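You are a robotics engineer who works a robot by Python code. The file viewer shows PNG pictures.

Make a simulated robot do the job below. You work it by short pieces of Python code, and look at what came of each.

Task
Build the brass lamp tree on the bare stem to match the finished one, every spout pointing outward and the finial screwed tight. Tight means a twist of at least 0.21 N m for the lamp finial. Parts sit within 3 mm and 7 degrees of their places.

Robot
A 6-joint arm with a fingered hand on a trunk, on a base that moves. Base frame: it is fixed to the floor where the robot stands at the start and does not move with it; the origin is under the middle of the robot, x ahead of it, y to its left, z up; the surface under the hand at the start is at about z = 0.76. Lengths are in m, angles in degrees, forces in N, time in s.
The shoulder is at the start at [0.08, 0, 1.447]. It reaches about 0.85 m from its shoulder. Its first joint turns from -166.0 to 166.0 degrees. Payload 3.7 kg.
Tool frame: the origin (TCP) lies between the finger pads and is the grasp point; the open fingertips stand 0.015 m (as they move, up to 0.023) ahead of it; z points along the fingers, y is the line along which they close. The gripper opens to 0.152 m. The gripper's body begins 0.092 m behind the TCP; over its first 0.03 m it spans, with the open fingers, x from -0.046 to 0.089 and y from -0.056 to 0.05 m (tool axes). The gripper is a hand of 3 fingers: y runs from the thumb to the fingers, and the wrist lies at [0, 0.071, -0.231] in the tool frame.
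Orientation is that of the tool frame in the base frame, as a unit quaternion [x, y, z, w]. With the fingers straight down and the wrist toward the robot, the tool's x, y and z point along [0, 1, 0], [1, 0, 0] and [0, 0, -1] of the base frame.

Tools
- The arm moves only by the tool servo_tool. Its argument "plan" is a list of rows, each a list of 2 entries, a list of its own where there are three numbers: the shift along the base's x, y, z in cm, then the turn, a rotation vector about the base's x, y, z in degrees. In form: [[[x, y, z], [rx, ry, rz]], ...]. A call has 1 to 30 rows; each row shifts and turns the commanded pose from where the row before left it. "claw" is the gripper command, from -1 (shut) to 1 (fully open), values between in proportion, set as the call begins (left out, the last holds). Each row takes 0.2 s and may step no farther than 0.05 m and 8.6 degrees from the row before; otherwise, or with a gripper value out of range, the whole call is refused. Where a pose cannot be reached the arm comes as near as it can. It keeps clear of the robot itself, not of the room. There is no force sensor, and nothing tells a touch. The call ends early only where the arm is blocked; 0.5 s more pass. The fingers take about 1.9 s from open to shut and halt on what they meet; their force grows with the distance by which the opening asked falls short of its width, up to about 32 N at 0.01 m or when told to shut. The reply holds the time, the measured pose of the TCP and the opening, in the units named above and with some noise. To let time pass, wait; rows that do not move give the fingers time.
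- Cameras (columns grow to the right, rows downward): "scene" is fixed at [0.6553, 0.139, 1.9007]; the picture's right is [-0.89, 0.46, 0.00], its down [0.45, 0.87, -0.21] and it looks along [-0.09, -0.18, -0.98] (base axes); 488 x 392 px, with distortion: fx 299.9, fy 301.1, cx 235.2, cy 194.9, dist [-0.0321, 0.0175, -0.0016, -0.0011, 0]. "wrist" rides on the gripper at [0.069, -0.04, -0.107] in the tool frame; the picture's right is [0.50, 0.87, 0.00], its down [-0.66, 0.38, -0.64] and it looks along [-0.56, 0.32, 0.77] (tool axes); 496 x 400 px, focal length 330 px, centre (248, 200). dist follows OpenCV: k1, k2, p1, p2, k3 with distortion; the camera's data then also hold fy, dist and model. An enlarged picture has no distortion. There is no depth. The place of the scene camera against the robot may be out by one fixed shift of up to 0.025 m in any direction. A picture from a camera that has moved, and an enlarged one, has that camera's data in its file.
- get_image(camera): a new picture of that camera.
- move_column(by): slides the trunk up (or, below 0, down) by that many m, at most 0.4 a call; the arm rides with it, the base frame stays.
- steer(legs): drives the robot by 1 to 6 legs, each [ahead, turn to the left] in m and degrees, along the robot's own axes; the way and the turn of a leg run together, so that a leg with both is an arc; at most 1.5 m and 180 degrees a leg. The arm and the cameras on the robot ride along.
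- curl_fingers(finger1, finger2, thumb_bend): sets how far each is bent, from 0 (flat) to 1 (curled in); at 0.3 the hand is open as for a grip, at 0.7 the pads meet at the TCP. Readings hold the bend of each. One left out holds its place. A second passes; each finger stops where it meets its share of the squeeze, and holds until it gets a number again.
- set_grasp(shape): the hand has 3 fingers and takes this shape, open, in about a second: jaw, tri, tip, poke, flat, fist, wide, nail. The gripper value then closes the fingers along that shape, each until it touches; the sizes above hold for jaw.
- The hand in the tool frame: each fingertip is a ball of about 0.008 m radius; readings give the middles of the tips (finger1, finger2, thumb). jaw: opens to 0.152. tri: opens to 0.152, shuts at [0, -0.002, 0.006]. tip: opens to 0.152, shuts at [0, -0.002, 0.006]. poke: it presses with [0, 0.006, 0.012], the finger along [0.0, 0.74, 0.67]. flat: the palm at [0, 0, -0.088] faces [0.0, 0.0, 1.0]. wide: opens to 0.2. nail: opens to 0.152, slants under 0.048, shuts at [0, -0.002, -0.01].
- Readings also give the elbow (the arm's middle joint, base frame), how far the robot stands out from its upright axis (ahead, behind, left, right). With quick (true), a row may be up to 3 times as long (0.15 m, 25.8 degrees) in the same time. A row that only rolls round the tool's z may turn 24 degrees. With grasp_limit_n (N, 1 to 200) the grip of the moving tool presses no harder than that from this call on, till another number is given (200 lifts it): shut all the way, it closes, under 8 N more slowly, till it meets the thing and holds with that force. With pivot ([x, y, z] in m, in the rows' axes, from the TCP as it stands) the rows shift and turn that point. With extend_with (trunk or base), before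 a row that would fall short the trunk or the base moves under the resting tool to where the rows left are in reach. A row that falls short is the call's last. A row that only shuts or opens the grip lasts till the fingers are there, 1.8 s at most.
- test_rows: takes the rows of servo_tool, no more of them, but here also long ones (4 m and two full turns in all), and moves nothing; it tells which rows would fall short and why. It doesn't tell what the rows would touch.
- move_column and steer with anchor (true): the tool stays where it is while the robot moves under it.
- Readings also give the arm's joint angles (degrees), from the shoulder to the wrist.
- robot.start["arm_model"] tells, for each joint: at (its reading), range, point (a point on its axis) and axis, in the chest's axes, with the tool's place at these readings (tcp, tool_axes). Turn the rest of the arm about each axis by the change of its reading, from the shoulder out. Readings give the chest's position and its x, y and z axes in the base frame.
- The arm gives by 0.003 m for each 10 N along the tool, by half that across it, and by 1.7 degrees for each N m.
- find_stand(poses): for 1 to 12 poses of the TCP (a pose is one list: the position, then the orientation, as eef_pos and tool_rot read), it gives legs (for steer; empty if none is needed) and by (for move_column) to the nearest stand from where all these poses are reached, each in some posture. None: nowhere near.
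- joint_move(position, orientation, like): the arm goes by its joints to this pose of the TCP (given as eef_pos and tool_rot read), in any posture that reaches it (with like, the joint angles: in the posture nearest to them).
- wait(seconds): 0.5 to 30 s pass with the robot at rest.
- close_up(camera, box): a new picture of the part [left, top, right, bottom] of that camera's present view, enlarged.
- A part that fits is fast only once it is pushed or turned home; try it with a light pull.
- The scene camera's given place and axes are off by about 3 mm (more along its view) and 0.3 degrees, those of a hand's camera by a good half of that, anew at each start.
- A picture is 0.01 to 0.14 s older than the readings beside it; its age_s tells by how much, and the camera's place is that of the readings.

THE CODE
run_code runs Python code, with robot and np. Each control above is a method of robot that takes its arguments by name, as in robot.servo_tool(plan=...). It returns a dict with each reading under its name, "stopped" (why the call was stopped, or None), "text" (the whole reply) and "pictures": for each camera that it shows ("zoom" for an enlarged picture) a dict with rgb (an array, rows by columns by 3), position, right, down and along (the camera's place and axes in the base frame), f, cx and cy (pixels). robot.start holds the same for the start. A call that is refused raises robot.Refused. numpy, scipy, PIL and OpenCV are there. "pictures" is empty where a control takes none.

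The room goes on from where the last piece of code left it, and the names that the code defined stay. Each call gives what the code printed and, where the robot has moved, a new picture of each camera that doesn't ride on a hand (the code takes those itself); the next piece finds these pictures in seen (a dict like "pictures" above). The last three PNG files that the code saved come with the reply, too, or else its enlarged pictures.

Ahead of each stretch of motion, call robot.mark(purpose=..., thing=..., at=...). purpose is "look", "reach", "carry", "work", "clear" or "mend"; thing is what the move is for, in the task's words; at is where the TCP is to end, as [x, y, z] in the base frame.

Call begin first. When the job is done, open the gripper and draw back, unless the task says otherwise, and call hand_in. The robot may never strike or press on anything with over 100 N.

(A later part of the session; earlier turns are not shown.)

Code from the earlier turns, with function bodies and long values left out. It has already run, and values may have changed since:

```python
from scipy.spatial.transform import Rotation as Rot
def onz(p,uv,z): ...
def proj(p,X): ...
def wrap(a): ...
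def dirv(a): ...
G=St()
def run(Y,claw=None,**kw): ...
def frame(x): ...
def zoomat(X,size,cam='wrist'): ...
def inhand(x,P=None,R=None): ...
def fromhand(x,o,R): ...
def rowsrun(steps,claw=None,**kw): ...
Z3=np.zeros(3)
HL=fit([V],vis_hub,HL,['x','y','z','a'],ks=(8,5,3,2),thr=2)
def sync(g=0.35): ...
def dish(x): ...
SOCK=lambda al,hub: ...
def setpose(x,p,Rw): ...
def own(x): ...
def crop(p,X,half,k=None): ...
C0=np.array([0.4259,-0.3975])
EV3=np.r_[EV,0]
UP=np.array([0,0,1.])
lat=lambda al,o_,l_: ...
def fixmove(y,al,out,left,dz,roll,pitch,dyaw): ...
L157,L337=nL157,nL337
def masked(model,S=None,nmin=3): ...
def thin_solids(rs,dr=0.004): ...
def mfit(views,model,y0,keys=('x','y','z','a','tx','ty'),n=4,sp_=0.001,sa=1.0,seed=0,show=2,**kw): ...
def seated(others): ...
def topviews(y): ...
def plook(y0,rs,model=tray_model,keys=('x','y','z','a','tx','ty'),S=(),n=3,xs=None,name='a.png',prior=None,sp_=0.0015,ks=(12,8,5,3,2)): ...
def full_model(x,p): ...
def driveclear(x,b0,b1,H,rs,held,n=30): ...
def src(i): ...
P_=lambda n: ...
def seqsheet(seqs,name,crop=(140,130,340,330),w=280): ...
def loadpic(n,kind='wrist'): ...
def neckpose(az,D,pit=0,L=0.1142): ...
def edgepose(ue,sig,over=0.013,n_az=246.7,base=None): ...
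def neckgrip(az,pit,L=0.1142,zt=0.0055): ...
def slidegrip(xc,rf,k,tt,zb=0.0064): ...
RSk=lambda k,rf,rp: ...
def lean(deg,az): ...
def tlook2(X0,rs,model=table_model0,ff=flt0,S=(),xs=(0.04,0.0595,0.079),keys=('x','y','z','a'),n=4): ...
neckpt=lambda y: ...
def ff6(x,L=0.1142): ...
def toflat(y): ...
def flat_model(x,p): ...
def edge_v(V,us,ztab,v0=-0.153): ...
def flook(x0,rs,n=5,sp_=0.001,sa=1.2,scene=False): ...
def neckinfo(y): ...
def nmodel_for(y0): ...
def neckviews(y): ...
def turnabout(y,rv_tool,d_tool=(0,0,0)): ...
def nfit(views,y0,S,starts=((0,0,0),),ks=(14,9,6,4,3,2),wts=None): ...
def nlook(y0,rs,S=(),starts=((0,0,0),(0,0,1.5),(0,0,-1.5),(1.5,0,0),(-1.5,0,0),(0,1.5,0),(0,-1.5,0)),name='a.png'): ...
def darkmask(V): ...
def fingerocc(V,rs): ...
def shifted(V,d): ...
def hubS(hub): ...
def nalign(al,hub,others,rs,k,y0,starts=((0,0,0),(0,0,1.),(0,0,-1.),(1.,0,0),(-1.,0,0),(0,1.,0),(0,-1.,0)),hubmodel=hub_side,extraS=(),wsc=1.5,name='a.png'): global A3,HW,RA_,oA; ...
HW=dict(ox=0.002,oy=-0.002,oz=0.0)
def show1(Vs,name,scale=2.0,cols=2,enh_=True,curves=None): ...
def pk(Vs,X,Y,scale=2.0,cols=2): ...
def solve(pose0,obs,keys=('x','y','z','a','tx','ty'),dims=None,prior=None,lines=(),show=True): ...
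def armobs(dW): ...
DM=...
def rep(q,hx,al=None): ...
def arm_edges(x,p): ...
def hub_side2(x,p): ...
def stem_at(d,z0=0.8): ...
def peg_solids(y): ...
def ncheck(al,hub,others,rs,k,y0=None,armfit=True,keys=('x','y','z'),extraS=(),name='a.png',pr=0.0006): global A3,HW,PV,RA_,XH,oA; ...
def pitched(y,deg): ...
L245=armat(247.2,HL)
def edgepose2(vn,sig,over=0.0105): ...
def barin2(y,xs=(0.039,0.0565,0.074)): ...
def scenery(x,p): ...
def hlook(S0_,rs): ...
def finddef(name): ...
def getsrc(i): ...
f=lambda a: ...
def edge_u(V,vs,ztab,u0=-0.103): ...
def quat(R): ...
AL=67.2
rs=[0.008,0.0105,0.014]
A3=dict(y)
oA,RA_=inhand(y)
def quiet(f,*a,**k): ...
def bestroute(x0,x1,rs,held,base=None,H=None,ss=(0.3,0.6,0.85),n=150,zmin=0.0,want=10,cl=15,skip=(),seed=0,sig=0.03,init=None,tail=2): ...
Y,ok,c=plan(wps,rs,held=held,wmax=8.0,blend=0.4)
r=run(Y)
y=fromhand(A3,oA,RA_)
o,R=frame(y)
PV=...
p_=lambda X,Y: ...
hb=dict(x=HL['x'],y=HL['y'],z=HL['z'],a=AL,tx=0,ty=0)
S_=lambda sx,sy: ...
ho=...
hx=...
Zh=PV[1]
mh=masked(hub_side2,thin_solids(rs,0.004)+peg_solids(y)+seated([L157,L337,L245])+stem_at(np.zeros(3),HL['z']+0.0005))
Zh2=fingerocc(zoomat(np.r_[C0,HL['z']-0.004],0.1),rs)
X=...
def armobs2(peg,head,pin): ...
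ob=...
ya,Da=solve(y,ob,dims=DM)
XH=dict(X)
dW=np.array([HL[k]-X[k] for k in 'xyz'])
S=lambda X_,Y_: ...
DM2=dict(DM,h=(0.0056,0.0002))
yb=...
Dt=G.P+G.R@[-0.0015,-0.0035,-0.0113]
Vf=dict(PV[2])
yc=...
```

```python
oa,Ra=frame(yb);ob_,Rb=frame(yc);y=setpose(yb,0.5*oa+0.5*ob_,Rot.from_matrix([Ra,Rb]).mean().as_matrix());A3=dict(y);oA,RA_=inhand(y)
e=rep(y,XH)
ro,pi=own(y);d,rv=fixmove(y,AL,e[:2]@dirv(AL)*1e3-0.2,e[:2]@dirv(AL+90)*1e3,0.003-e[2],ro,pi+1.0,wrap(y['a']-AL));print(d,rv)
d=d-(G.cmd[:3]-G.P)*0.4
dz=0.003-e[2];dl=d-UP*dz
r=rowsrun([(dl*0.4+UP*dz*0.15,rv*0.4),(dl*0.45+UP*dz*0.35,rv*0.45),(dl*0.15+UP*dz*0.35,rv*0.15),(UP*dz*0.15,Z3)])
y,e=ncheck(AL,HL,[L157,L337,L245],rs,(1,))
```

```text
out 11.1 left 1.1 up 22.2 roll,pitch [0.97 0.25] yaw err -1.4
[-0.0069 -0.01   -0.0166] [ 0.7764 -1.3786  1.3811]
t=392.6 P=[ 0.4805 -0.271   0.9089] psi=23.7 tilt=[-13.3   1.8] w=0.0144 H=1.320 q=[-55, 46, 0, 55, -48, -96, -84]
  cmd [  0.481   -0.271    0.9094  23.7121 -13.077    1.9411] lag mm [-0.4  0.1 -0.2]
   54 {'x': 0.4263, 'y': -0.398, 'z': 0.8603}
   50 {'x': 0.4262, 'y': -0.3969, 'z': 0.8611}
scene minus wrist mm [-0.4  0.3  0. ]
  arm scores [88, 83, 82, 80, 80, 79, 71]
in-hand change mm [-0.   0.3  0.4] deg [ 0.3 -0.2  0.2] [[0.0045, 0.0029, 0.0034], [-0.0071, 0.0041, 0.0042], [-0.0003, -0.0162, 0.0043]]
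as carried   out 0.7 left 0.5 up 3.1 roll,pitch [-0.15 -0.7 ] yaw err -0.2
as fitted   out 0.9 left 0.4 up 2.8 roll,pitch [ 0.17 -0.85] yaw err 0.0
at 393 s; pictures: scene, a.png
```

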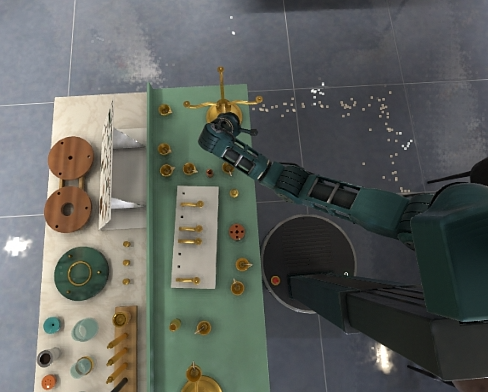

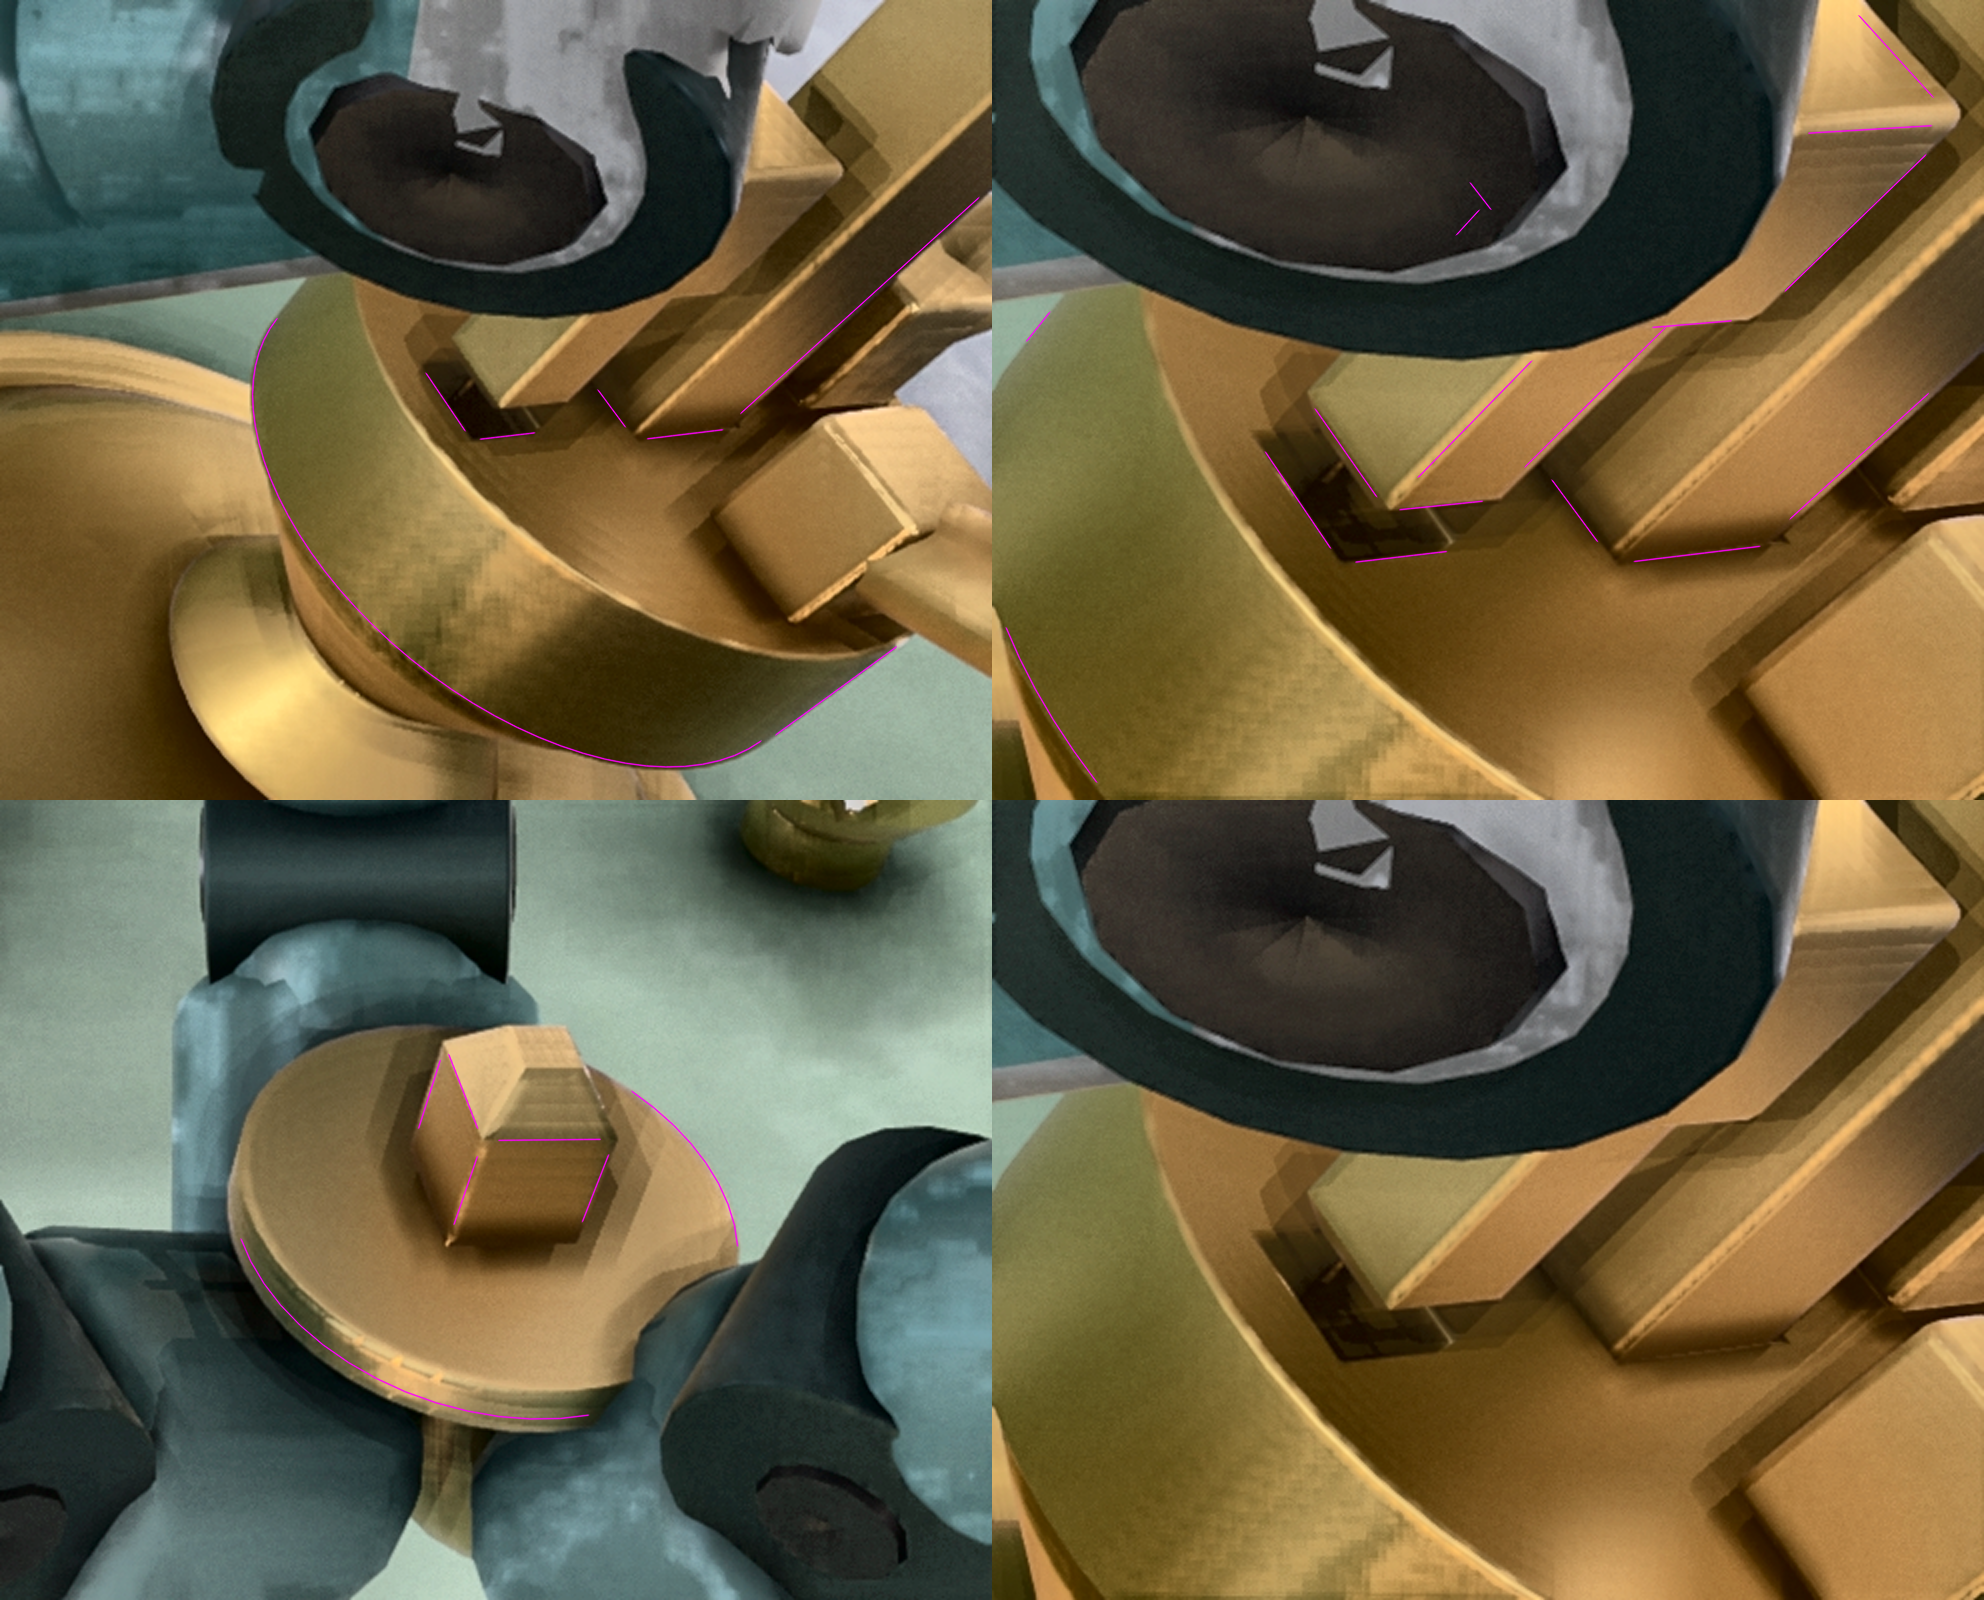

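```python
robot.mark(purpose='work',thing='long brass arm',at=[float(v) for v in G.cmd[:3]-UP*0.025])
r=rowsrun([(lat(AL,-0.7,-0.5)-UP*0.0015,Z3),(-UP*0.0025,Z3),(-UP*0.0025,Z3),(-UP*0.0015,Z3)])
y,e=ncheck(AL,HL,[L157,L337,L245],rs,(1,))
for i in (322,323,324):
    print('#----',i);print(getsrc(i)[:1500])
```

```text
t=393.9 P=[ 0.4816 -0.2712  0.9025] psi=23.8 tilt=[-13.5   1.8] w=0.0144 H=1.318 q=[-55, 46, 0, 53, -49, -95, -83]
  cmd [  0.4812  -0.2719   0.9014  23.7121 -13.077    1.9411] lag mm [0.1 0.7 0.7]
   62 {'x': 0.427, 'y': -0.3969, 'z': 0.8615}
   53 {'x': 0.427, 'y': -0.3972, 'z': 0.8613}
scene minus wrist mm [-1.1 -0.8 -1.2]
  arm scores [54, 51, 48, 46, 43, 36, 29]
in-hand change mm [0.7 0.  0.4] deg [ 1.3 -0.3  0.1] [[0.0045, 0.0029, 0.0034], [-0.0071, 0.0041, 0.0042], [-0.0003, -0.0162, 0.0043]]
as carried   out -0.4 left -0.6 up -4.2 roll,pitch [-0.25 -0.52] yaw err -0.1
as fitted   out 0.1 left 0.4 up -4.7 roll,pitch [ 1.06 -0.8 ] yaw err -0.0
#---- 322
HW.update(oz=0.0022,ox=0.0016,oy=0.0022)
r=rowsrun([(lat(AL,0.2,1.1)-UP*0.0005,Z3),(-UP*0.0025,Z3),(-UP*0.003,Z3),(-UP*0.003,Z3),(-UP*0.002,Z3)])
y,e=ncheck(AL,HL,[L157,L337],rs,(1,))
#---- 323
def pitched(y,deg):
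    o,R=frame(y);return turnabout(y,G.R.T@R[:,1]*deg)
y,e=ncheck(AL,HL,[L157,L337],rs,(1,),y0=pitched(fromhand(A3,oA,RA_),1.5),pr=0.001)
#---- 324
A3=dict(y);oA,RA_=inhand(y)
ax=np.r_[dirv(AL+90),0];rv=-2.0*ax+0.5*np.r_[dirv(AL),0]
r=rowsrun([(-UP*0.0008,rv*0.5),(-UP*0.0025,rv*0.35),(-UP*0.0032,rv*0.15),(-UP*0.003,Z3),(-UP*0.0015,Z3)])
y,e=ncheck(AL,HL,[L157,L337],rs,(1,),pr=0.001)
at 394 s; pictures: scene, a.png
```

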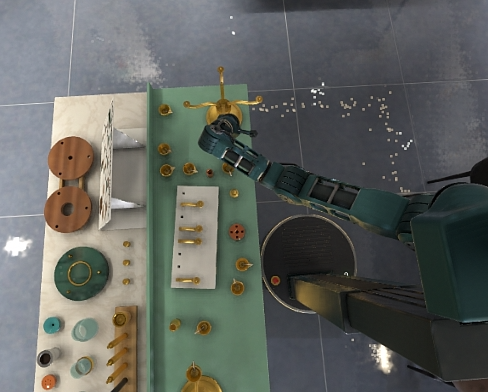

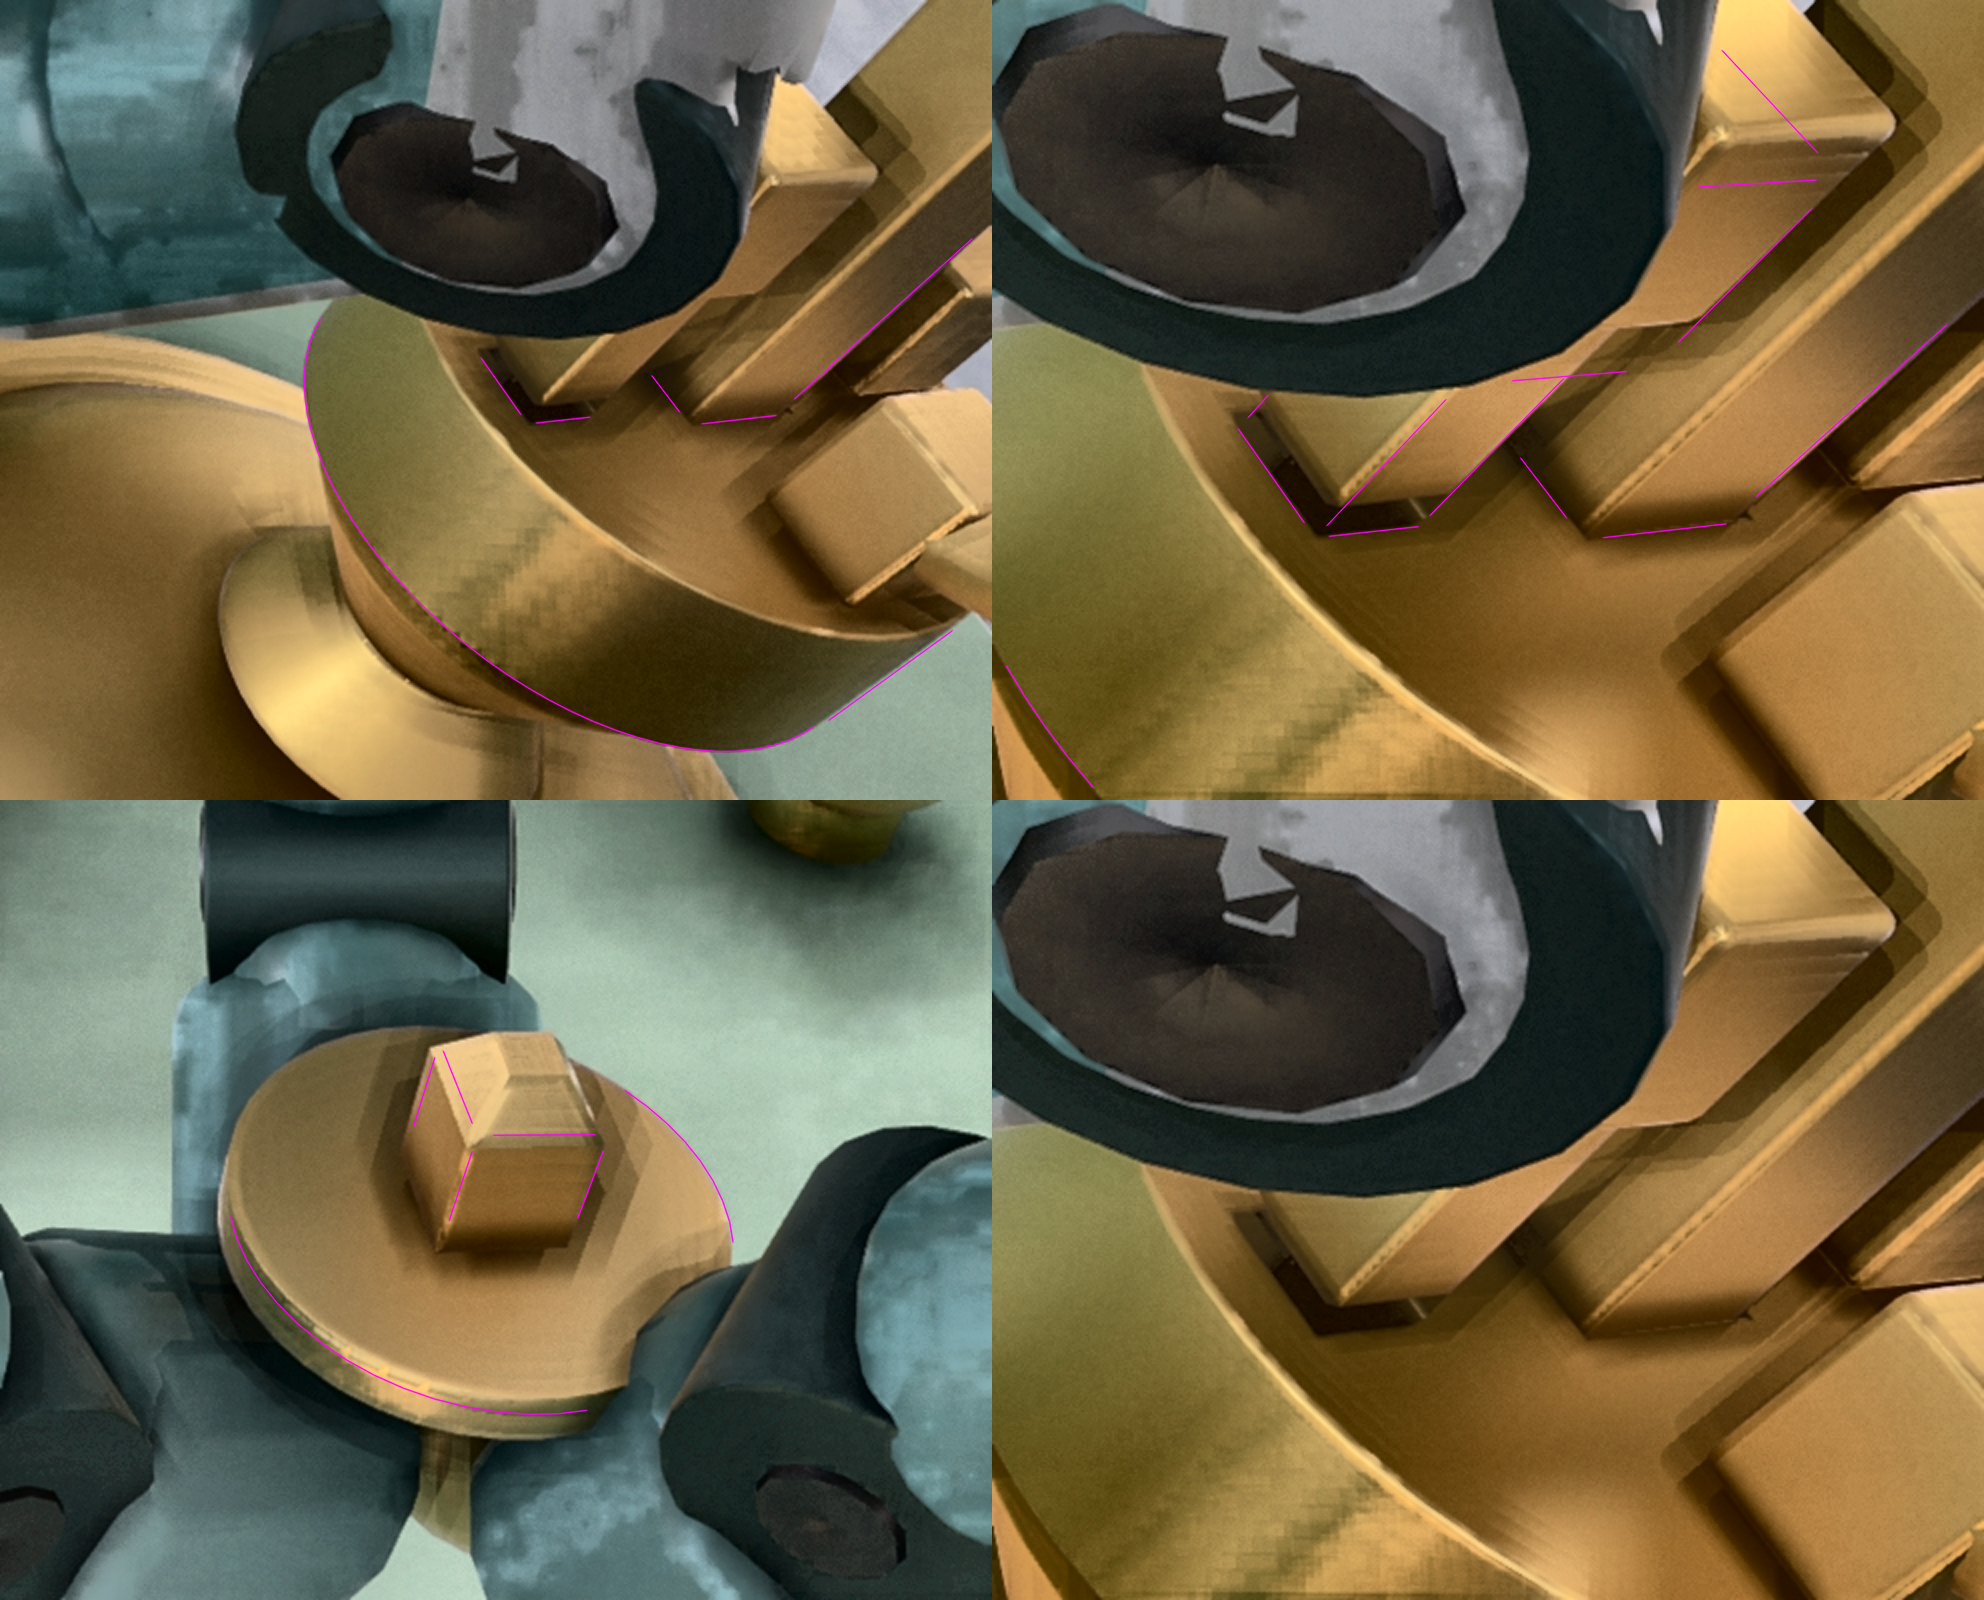

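```python
y1=pitched(fromhand(A3,oA,RA_),2.4)
o,R=frame(y1)
Zs=zoomat(np.r_[C0,0.875]+EV3*0.01,0.17,'scene');Zc=crop(Zs,np.r_[C0,0.878]+EV3*0.008,80)
Zp=zoomat(SOCK(AL,HL)+UP*0.004+EV3*0.001,0.034);Zd=zoomat(dish(y1)+UP*0.003,0.034);Zq=zoomat(o+UP*0.004,0.05)
PV=[Zp,Zc,Zd,Zq];show1(PV,'a.png')
print(Zc['rgb'].shape,Zs['f'],Zc['f'])
```

```text
(392, 488, 3) 1799.6 5488.78
at 394 s; pictures: a.png
```

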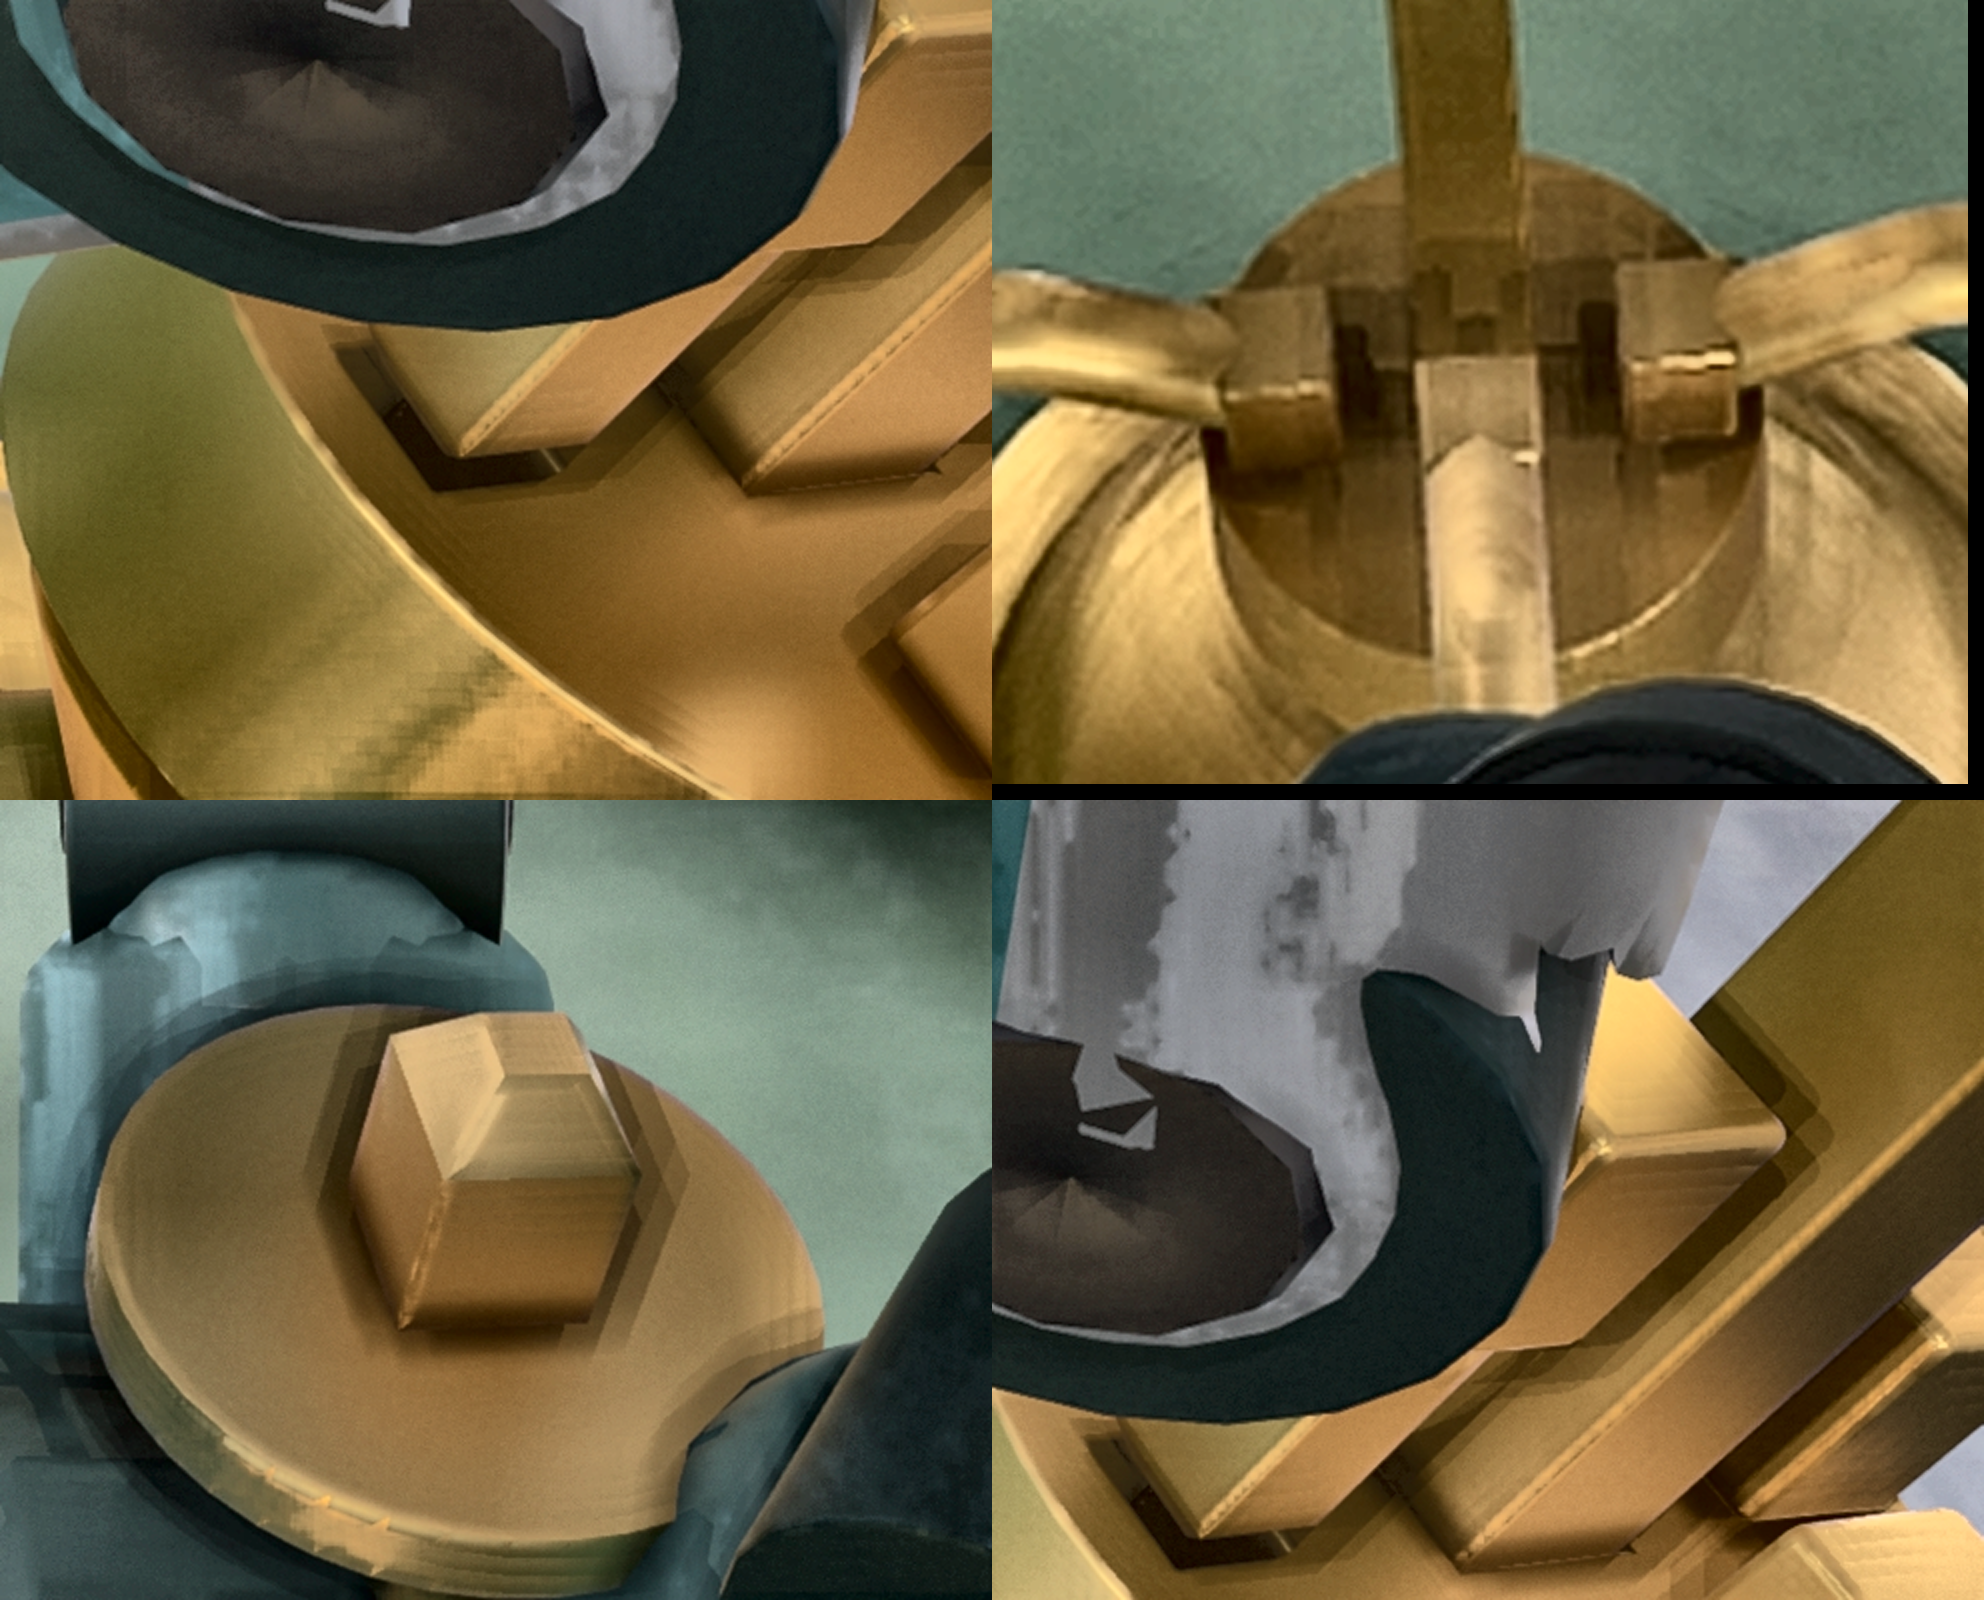

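```python
p_=lambda X_,Y_: pk(PV,X_,Y_)
for zfix in (0.8603,0.8615):
    hb=dict(x=XH['x'],y=XH['y'],z=zfix,a=AL,tx=0,ty=0)
    ho=[(*p_(335,343),S_(1,-1),1),(*p_(432,493),S_(1,1),1),(*p_(568,476),S_(-1,1),0.8),(*p_(748,496),lambda D:(D['c'],D['c'],0),0.5)]
    hx,hD=solve(hb,ho,keys=('x','y'),dims=dict(rs=(0.0203,0.0001),w=(0.0042,0.0001),c=(0.0062,0.0002)),show=False)
    c_s=onz(*p_(1476,326),HL['z']+0.016);dW=c_s-np.array([hx['x'],hx['y'],hx['z']+0.016]);print('dW',dW.round(4),'scene centre',c_s[:2]-C0)
    ob=armobs2([((461,458),1,1,1),((586,443),-1,1,1),((368,326),1,-1,0.4),((1200,1539),1,1,1)],[((866,243),-1,1,0,0.6),((1787,1137),-1,1,1,0.6),((1602,1150),1,1,1,0.5),((1586,1341),-1,1,0,0.6)],
      [(351,1195),(402,1329),(588,1322),(391,1036),(443,1179),(640,1177),(503,1076),(590,1075),(483,1012),(569,1013)])
    ya,Da=solve(y1,ob,dims=DM2,show=False);rep(ya,hx);neckinfo(ya)
    yb,Db=solve(y1,ob+[(*S(1479,411),(0,0,0.016),0.7)],dims=DM2,lines=[(*S(1493,660),(0.0284,0,0.0237),(0.0825,0,0.0061),0.5)],show=False);rep(yb,hx);neckinfo(yb)
    Dt=G.P+G.R@[-0.003,-0.0042,-0.010]
    Vf=dict(PV[2]);Vf.update(position=Dt+G.R@[0.06,0.1,0.0]);Vf['along']=(Dt-Vf['position'])/np.linalg.norm(Dt-Vf['position']);Vf['down']=G.R[:,2];Vf['right']=np.cross(Vf['down'],Vf['along'])
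    yc,Dc=solve(y1,ob+[(*S(1479,411),(0,0,0.016),0.7),(Vf,proj(Vf,Dt)[0],(0.1142,0,0.034),0.1)],dims=DM2,show=False);rep(yc,hx);neckinfo(yc)
```

```text
dW [-0.0014  0.001   0.    ] scene centre [-0.0001 -0.0003]
   out -0.4 left -0.1 up -0.3 roll,pitch [-0.65  1.33] yaw err -0.4
in tool: neck [-0.0035 -0.0045  0.0055] dish [-0.004  -0.004  -0.0088] head [-0.0738 -0.0823  0.0477] az 227.3 pitch 11.8 roll -3.0 [[0.0045, 0.0029, 0.0034], [-0.0071, 0.0041, 0.0042], [-0.0003, -0.0162, 0.0043]]
   out -0.7 left -0.3 up -0.6 roll,pitch [-0.53  1.39] yaw err -0.4
in tool: neck [-0.0038 -0.0045  0.0059] dish [-0.0043 -0.0039 -0.0084] head [-0.0741 -0.0823  0.048 ] az 227.3 pitch 11.7 roll -3.1 [[0.0045, 0.0029, 0.0034], [-0.0071, 0.0041, 0.0042], [-0.0003, -0.0162, 0.0043]]
   out -0.0 left 0.0 up -0.2 roll,pitch [-0.39  1.12] yaw err -0.1
in tool: neck [-0.003  -0.0049  0.0049] dish [-0.0036 -0.0043 -0.0094] head [-0.0736 -0.0821  0.0475] az 227.0 pitch 12.0 roll -3.1 [[0.0045, 0.0029, 0.0034], [-0.0071, 0.0041, 0.0042], [-0.0003, -0.0162, 0.0043]]
dW [-0.0013 -0.0006 -0.0012] scene centre [-0.0001 -0.0003]
   out -1.8 left -0.9 up -1.5 roll,pitch [-0.65  1.33] yaw err -0.4
in tool: neck [-0.0035 -0.0045  0.0055] dish [-0.004  -0.004  -0.0088] head [-0.0738 -0.0823  0.0477] az 227.3 pitch 11.8 roll -3.0 [[0.0045, 0.0029, 0.0034], [-0.0071, 0.0041, 0.0042], [-0.0003, -0.0162, 0.0043]]
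   out -1.0 left -0.5 up -1.0 roll,pitch [-0.5   1.15] yaw err -0.1
in tool: neck [-0.0026 -0.0047  0.0045] dish [-0.0031 -0.0042 -0.0098] head [-0.0731 -0.082   0.0471] az 227.0 pitch 12.0 roll -3.1 [[0.0045, 0.0029, 0.0034], [-0.0071, 0.0041, 0.0042], [-0.0003, -0.0162, 0.0043]]
   out -0.9 left -0.4 up -1.0 roll,pitch [-0.5   1.12] yaw err -0.1
in tool: neck [-0.0024 -0.0048  0.0043] dish [-0.003  -0.0042 -0.01  ] head [-0.073 -0.082  0.047] az 227.0 pitch 12.0 roll -3.0 [[0.0045, 0.0029, 0.0034], [-0.0071, 0.0041, 0.0042], [-0.0003, -0.0162, 0.0043]]
at 394 s; pictures: none, as the robot has not moved
```

```python
XH=dict(XH,x=hx['x'],y=hx['y']-0.0006,z=0.861)
y=dict(yc);A3=dict(y);oA,RA_=inhand(y)
ax=np.r_[dirv(AL+90),0];rv=-1.5*ax+0.4*np.r_[dirv(AL),0]
r=rowsrun([(lat(AL,0.7,0.3),rv*0.5),(lat(AL,0.5,0.1),rv*0.5),(Z3,Z3)])
y,e=ncheck(AL,HL,[L157,L337,L245],rs,(1,),pr=0.001)
```

```text
t=395.0 P=[ 0.4807 -0.2712  0.9012] psi=23.5 tilt=[-11.8   1.6] w=0.0143 H=1.318 q=[-55, 48, 0, 51, -47, -95, -83]
  cmd [  0.4813  -0.2706   0.9014  23.7139 -11.5392   1.7283] lag mm [-0.7 -0.1 -0.5]
   42 {'x': 0.4263, 'y': -0.3971, 'z': 0.8616}
   39 {'x': 0.4262, 'y': -0.3967, 'z': 0.8619}
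scene minus wrist mm [-0.4 -0.6 -1.3]
  arm scores [39, 38, 36, 35, 33, 31, 30]
in-hand change mm [-0.2  0.6  0.2] deg [ 1.  -0.2  0.5] [[0.0052, 0.0029, 0.004], [-0.0071, 0.0041, 0.0042], [-0.0003, -0.0162, 0.0043]]
as carried   out 0.2 left 0.5 up -5.7 roll,pitch [-0.11 -0.51] yaw err -0.3
as fitted   out 0.5 left 0.3 up -6.0 roll,pitch [ 0.91 -0.71] yaw err 0.2
at 395 s; pictures: scene, a.png
```

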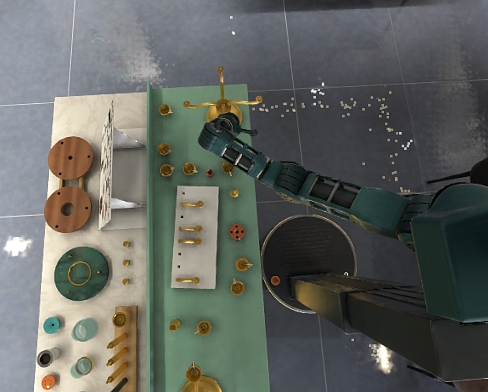

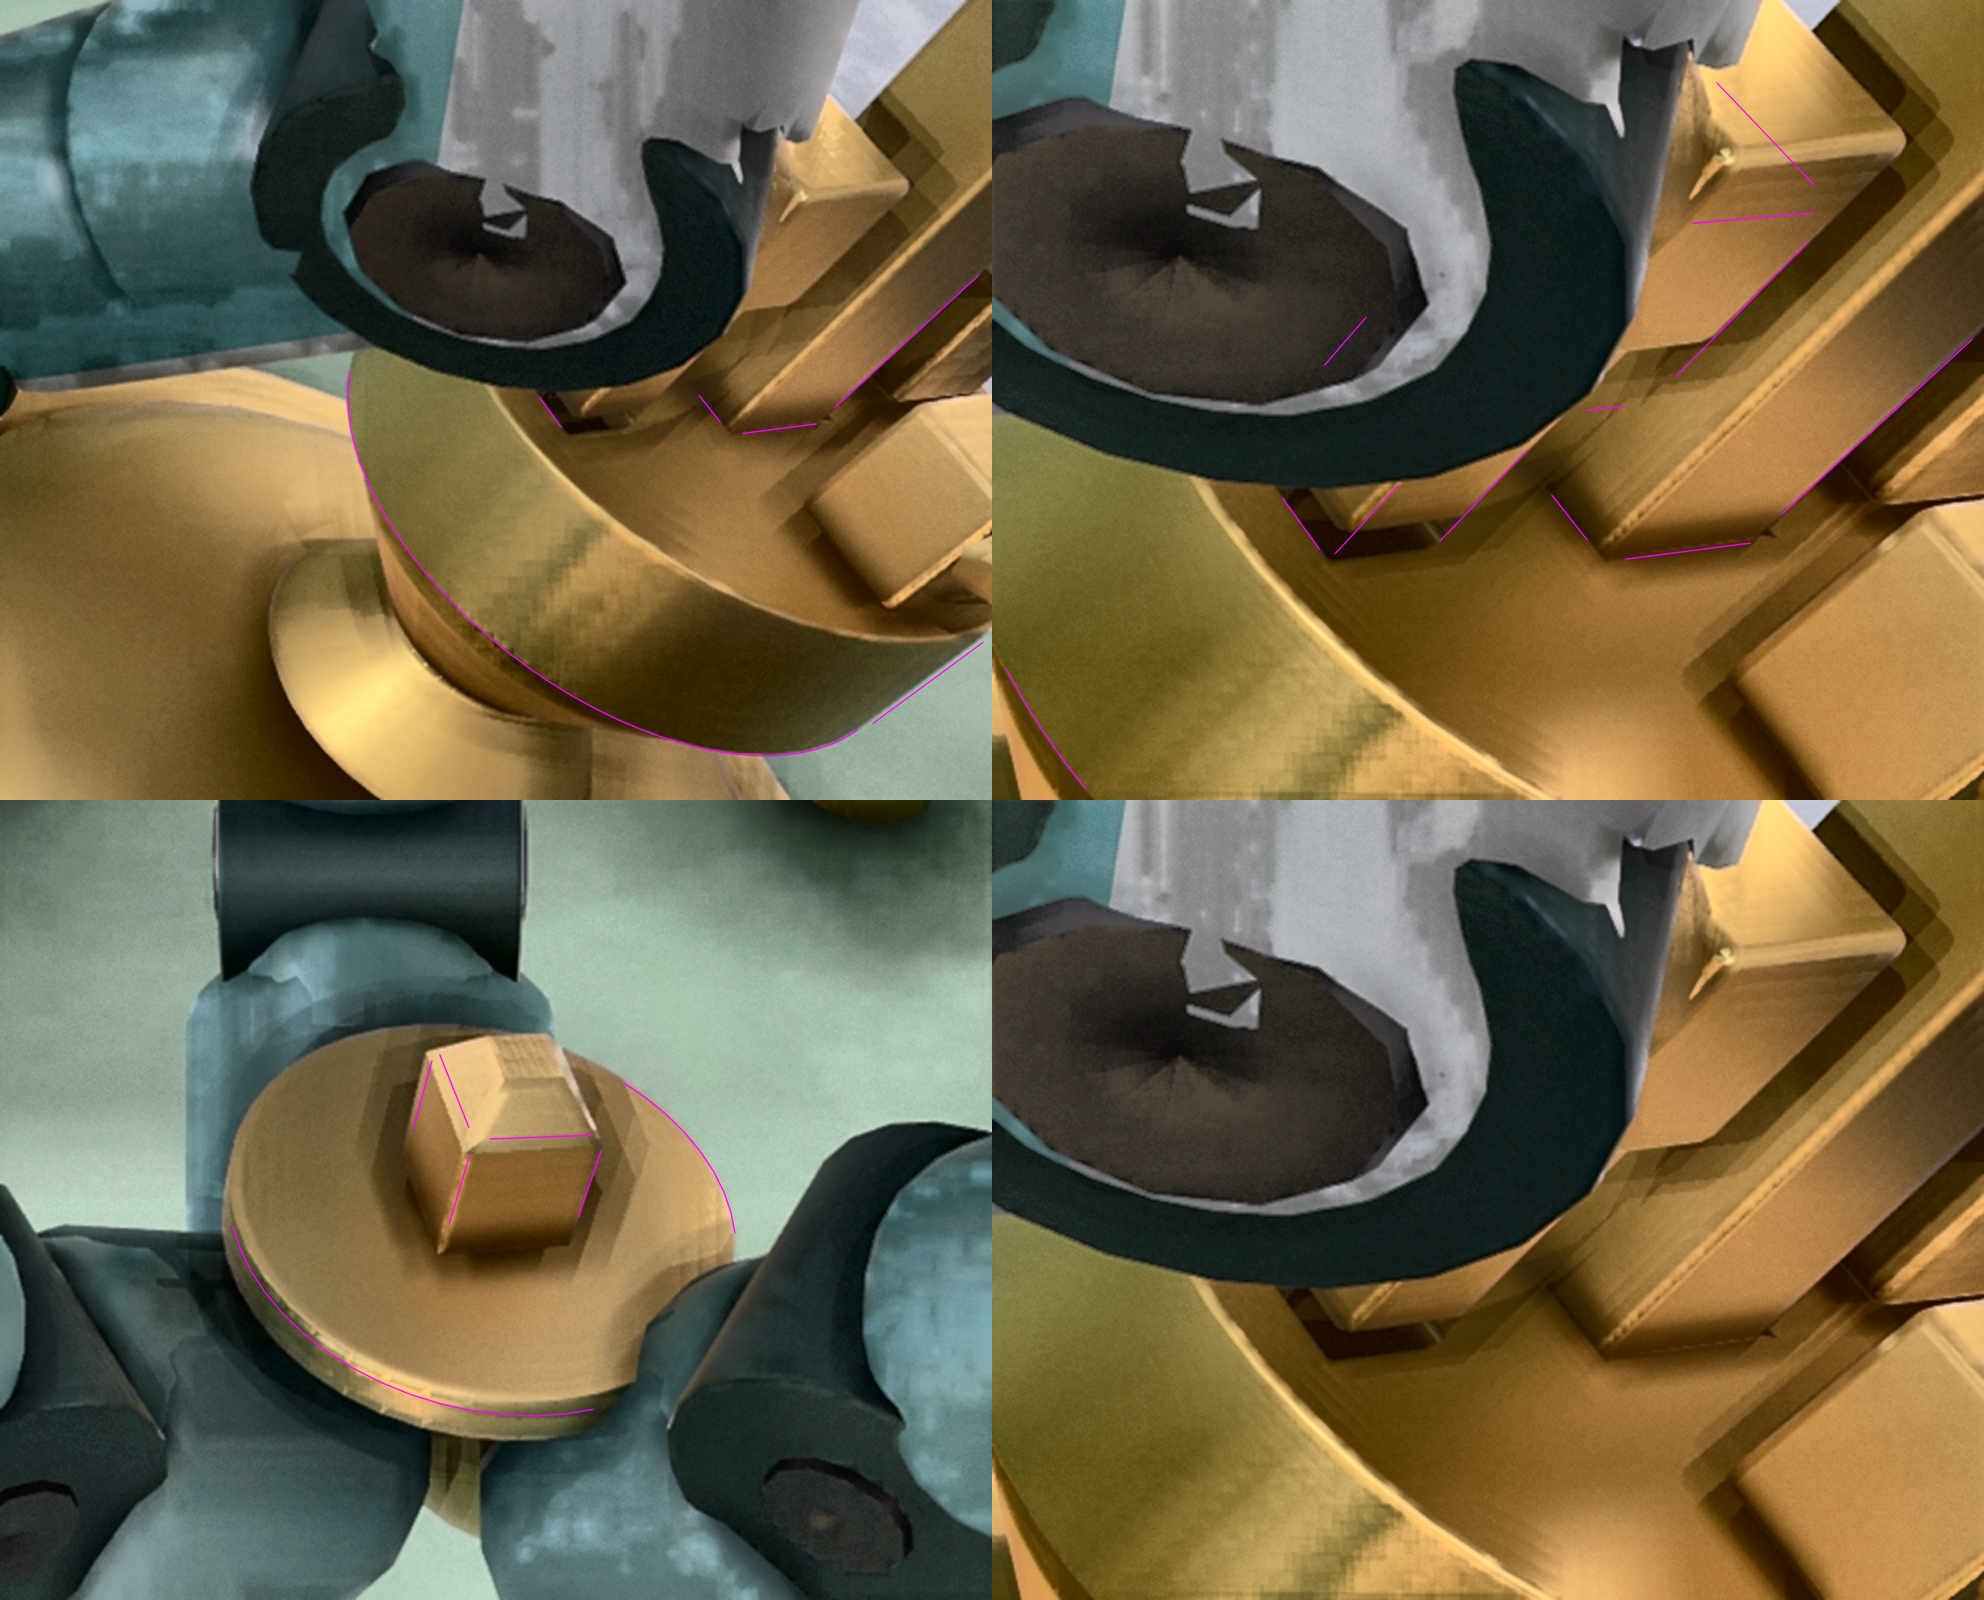

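```python
y=pitched(fromhand(A3,oA,RA_),2.3);A3=dict(y);oA,RA_=inhand(y);P_a=(G.P+np.array(G.last['eef_pos']))/2
r=rowsrun([(lat(AL,1.0,0.0)+UP*0.0003,Z3),(lat(AL,1.0,0.0)+UP*0.0002,Z3),(Z3,Z3)])
P_b=(G.P+np.array(G.last['eef_pos']))/2;print('moved out,left,up',(P_b-P_a)[:2]@dirv(AL),(P_b-P_a)[:2]@dirv(AL+90),(P_b-P_a)[2])
y,e=ncheck(AL,HL,[L157,L337,L245],rs,(1,),pr=0.001)
```

```text
t=396.1 P=[ 0.4808 -0.2707  0.9007] psi=23.5 tilt=[-11.7   1.5] w=0.0144 H=1.320 q=[-55, 47, 0, 52, -47, -95, -83]
  cmd [  0.4821  -0.2688   0.9019  23.7139 -11.5392   1.7283] lag mm [-1.3 -1.4 -1.5]
moved out,left,up 0.0004883593896242627 9.91083866203226e-05 -0.0004823688496444767
   44 {'x': 0.4262, 'y': -0.3975, 'z': 0.8613}
   39 {'x': 0.4263, 'y': -0.3969, 'z': 0.8618}
scene minus wrist mm [-0.3 -0.2 -1. ]
  arm scores [55, 48, 48, 47, 39, 38, 36]
in-hand change mm [ 0.4 -0.6  0.7] deg [ 0.2 -0.5 -0.3] [[0.0039, 0.0035, 0.003], [-0.0071, 0.0041, 0.0042], [-0.0003, -0.0162, 0.0043]]
as carried   out -0.6 left 0.8 up -1.7 roll,pitch [-0.13  1.65] yaw err -0.4
as fitted   out -0.7 left 1.6 up -2.4 roll,pitch [0.06 1.14] yaw err -0.6
at 396 s; pictures: scene, a.png
```

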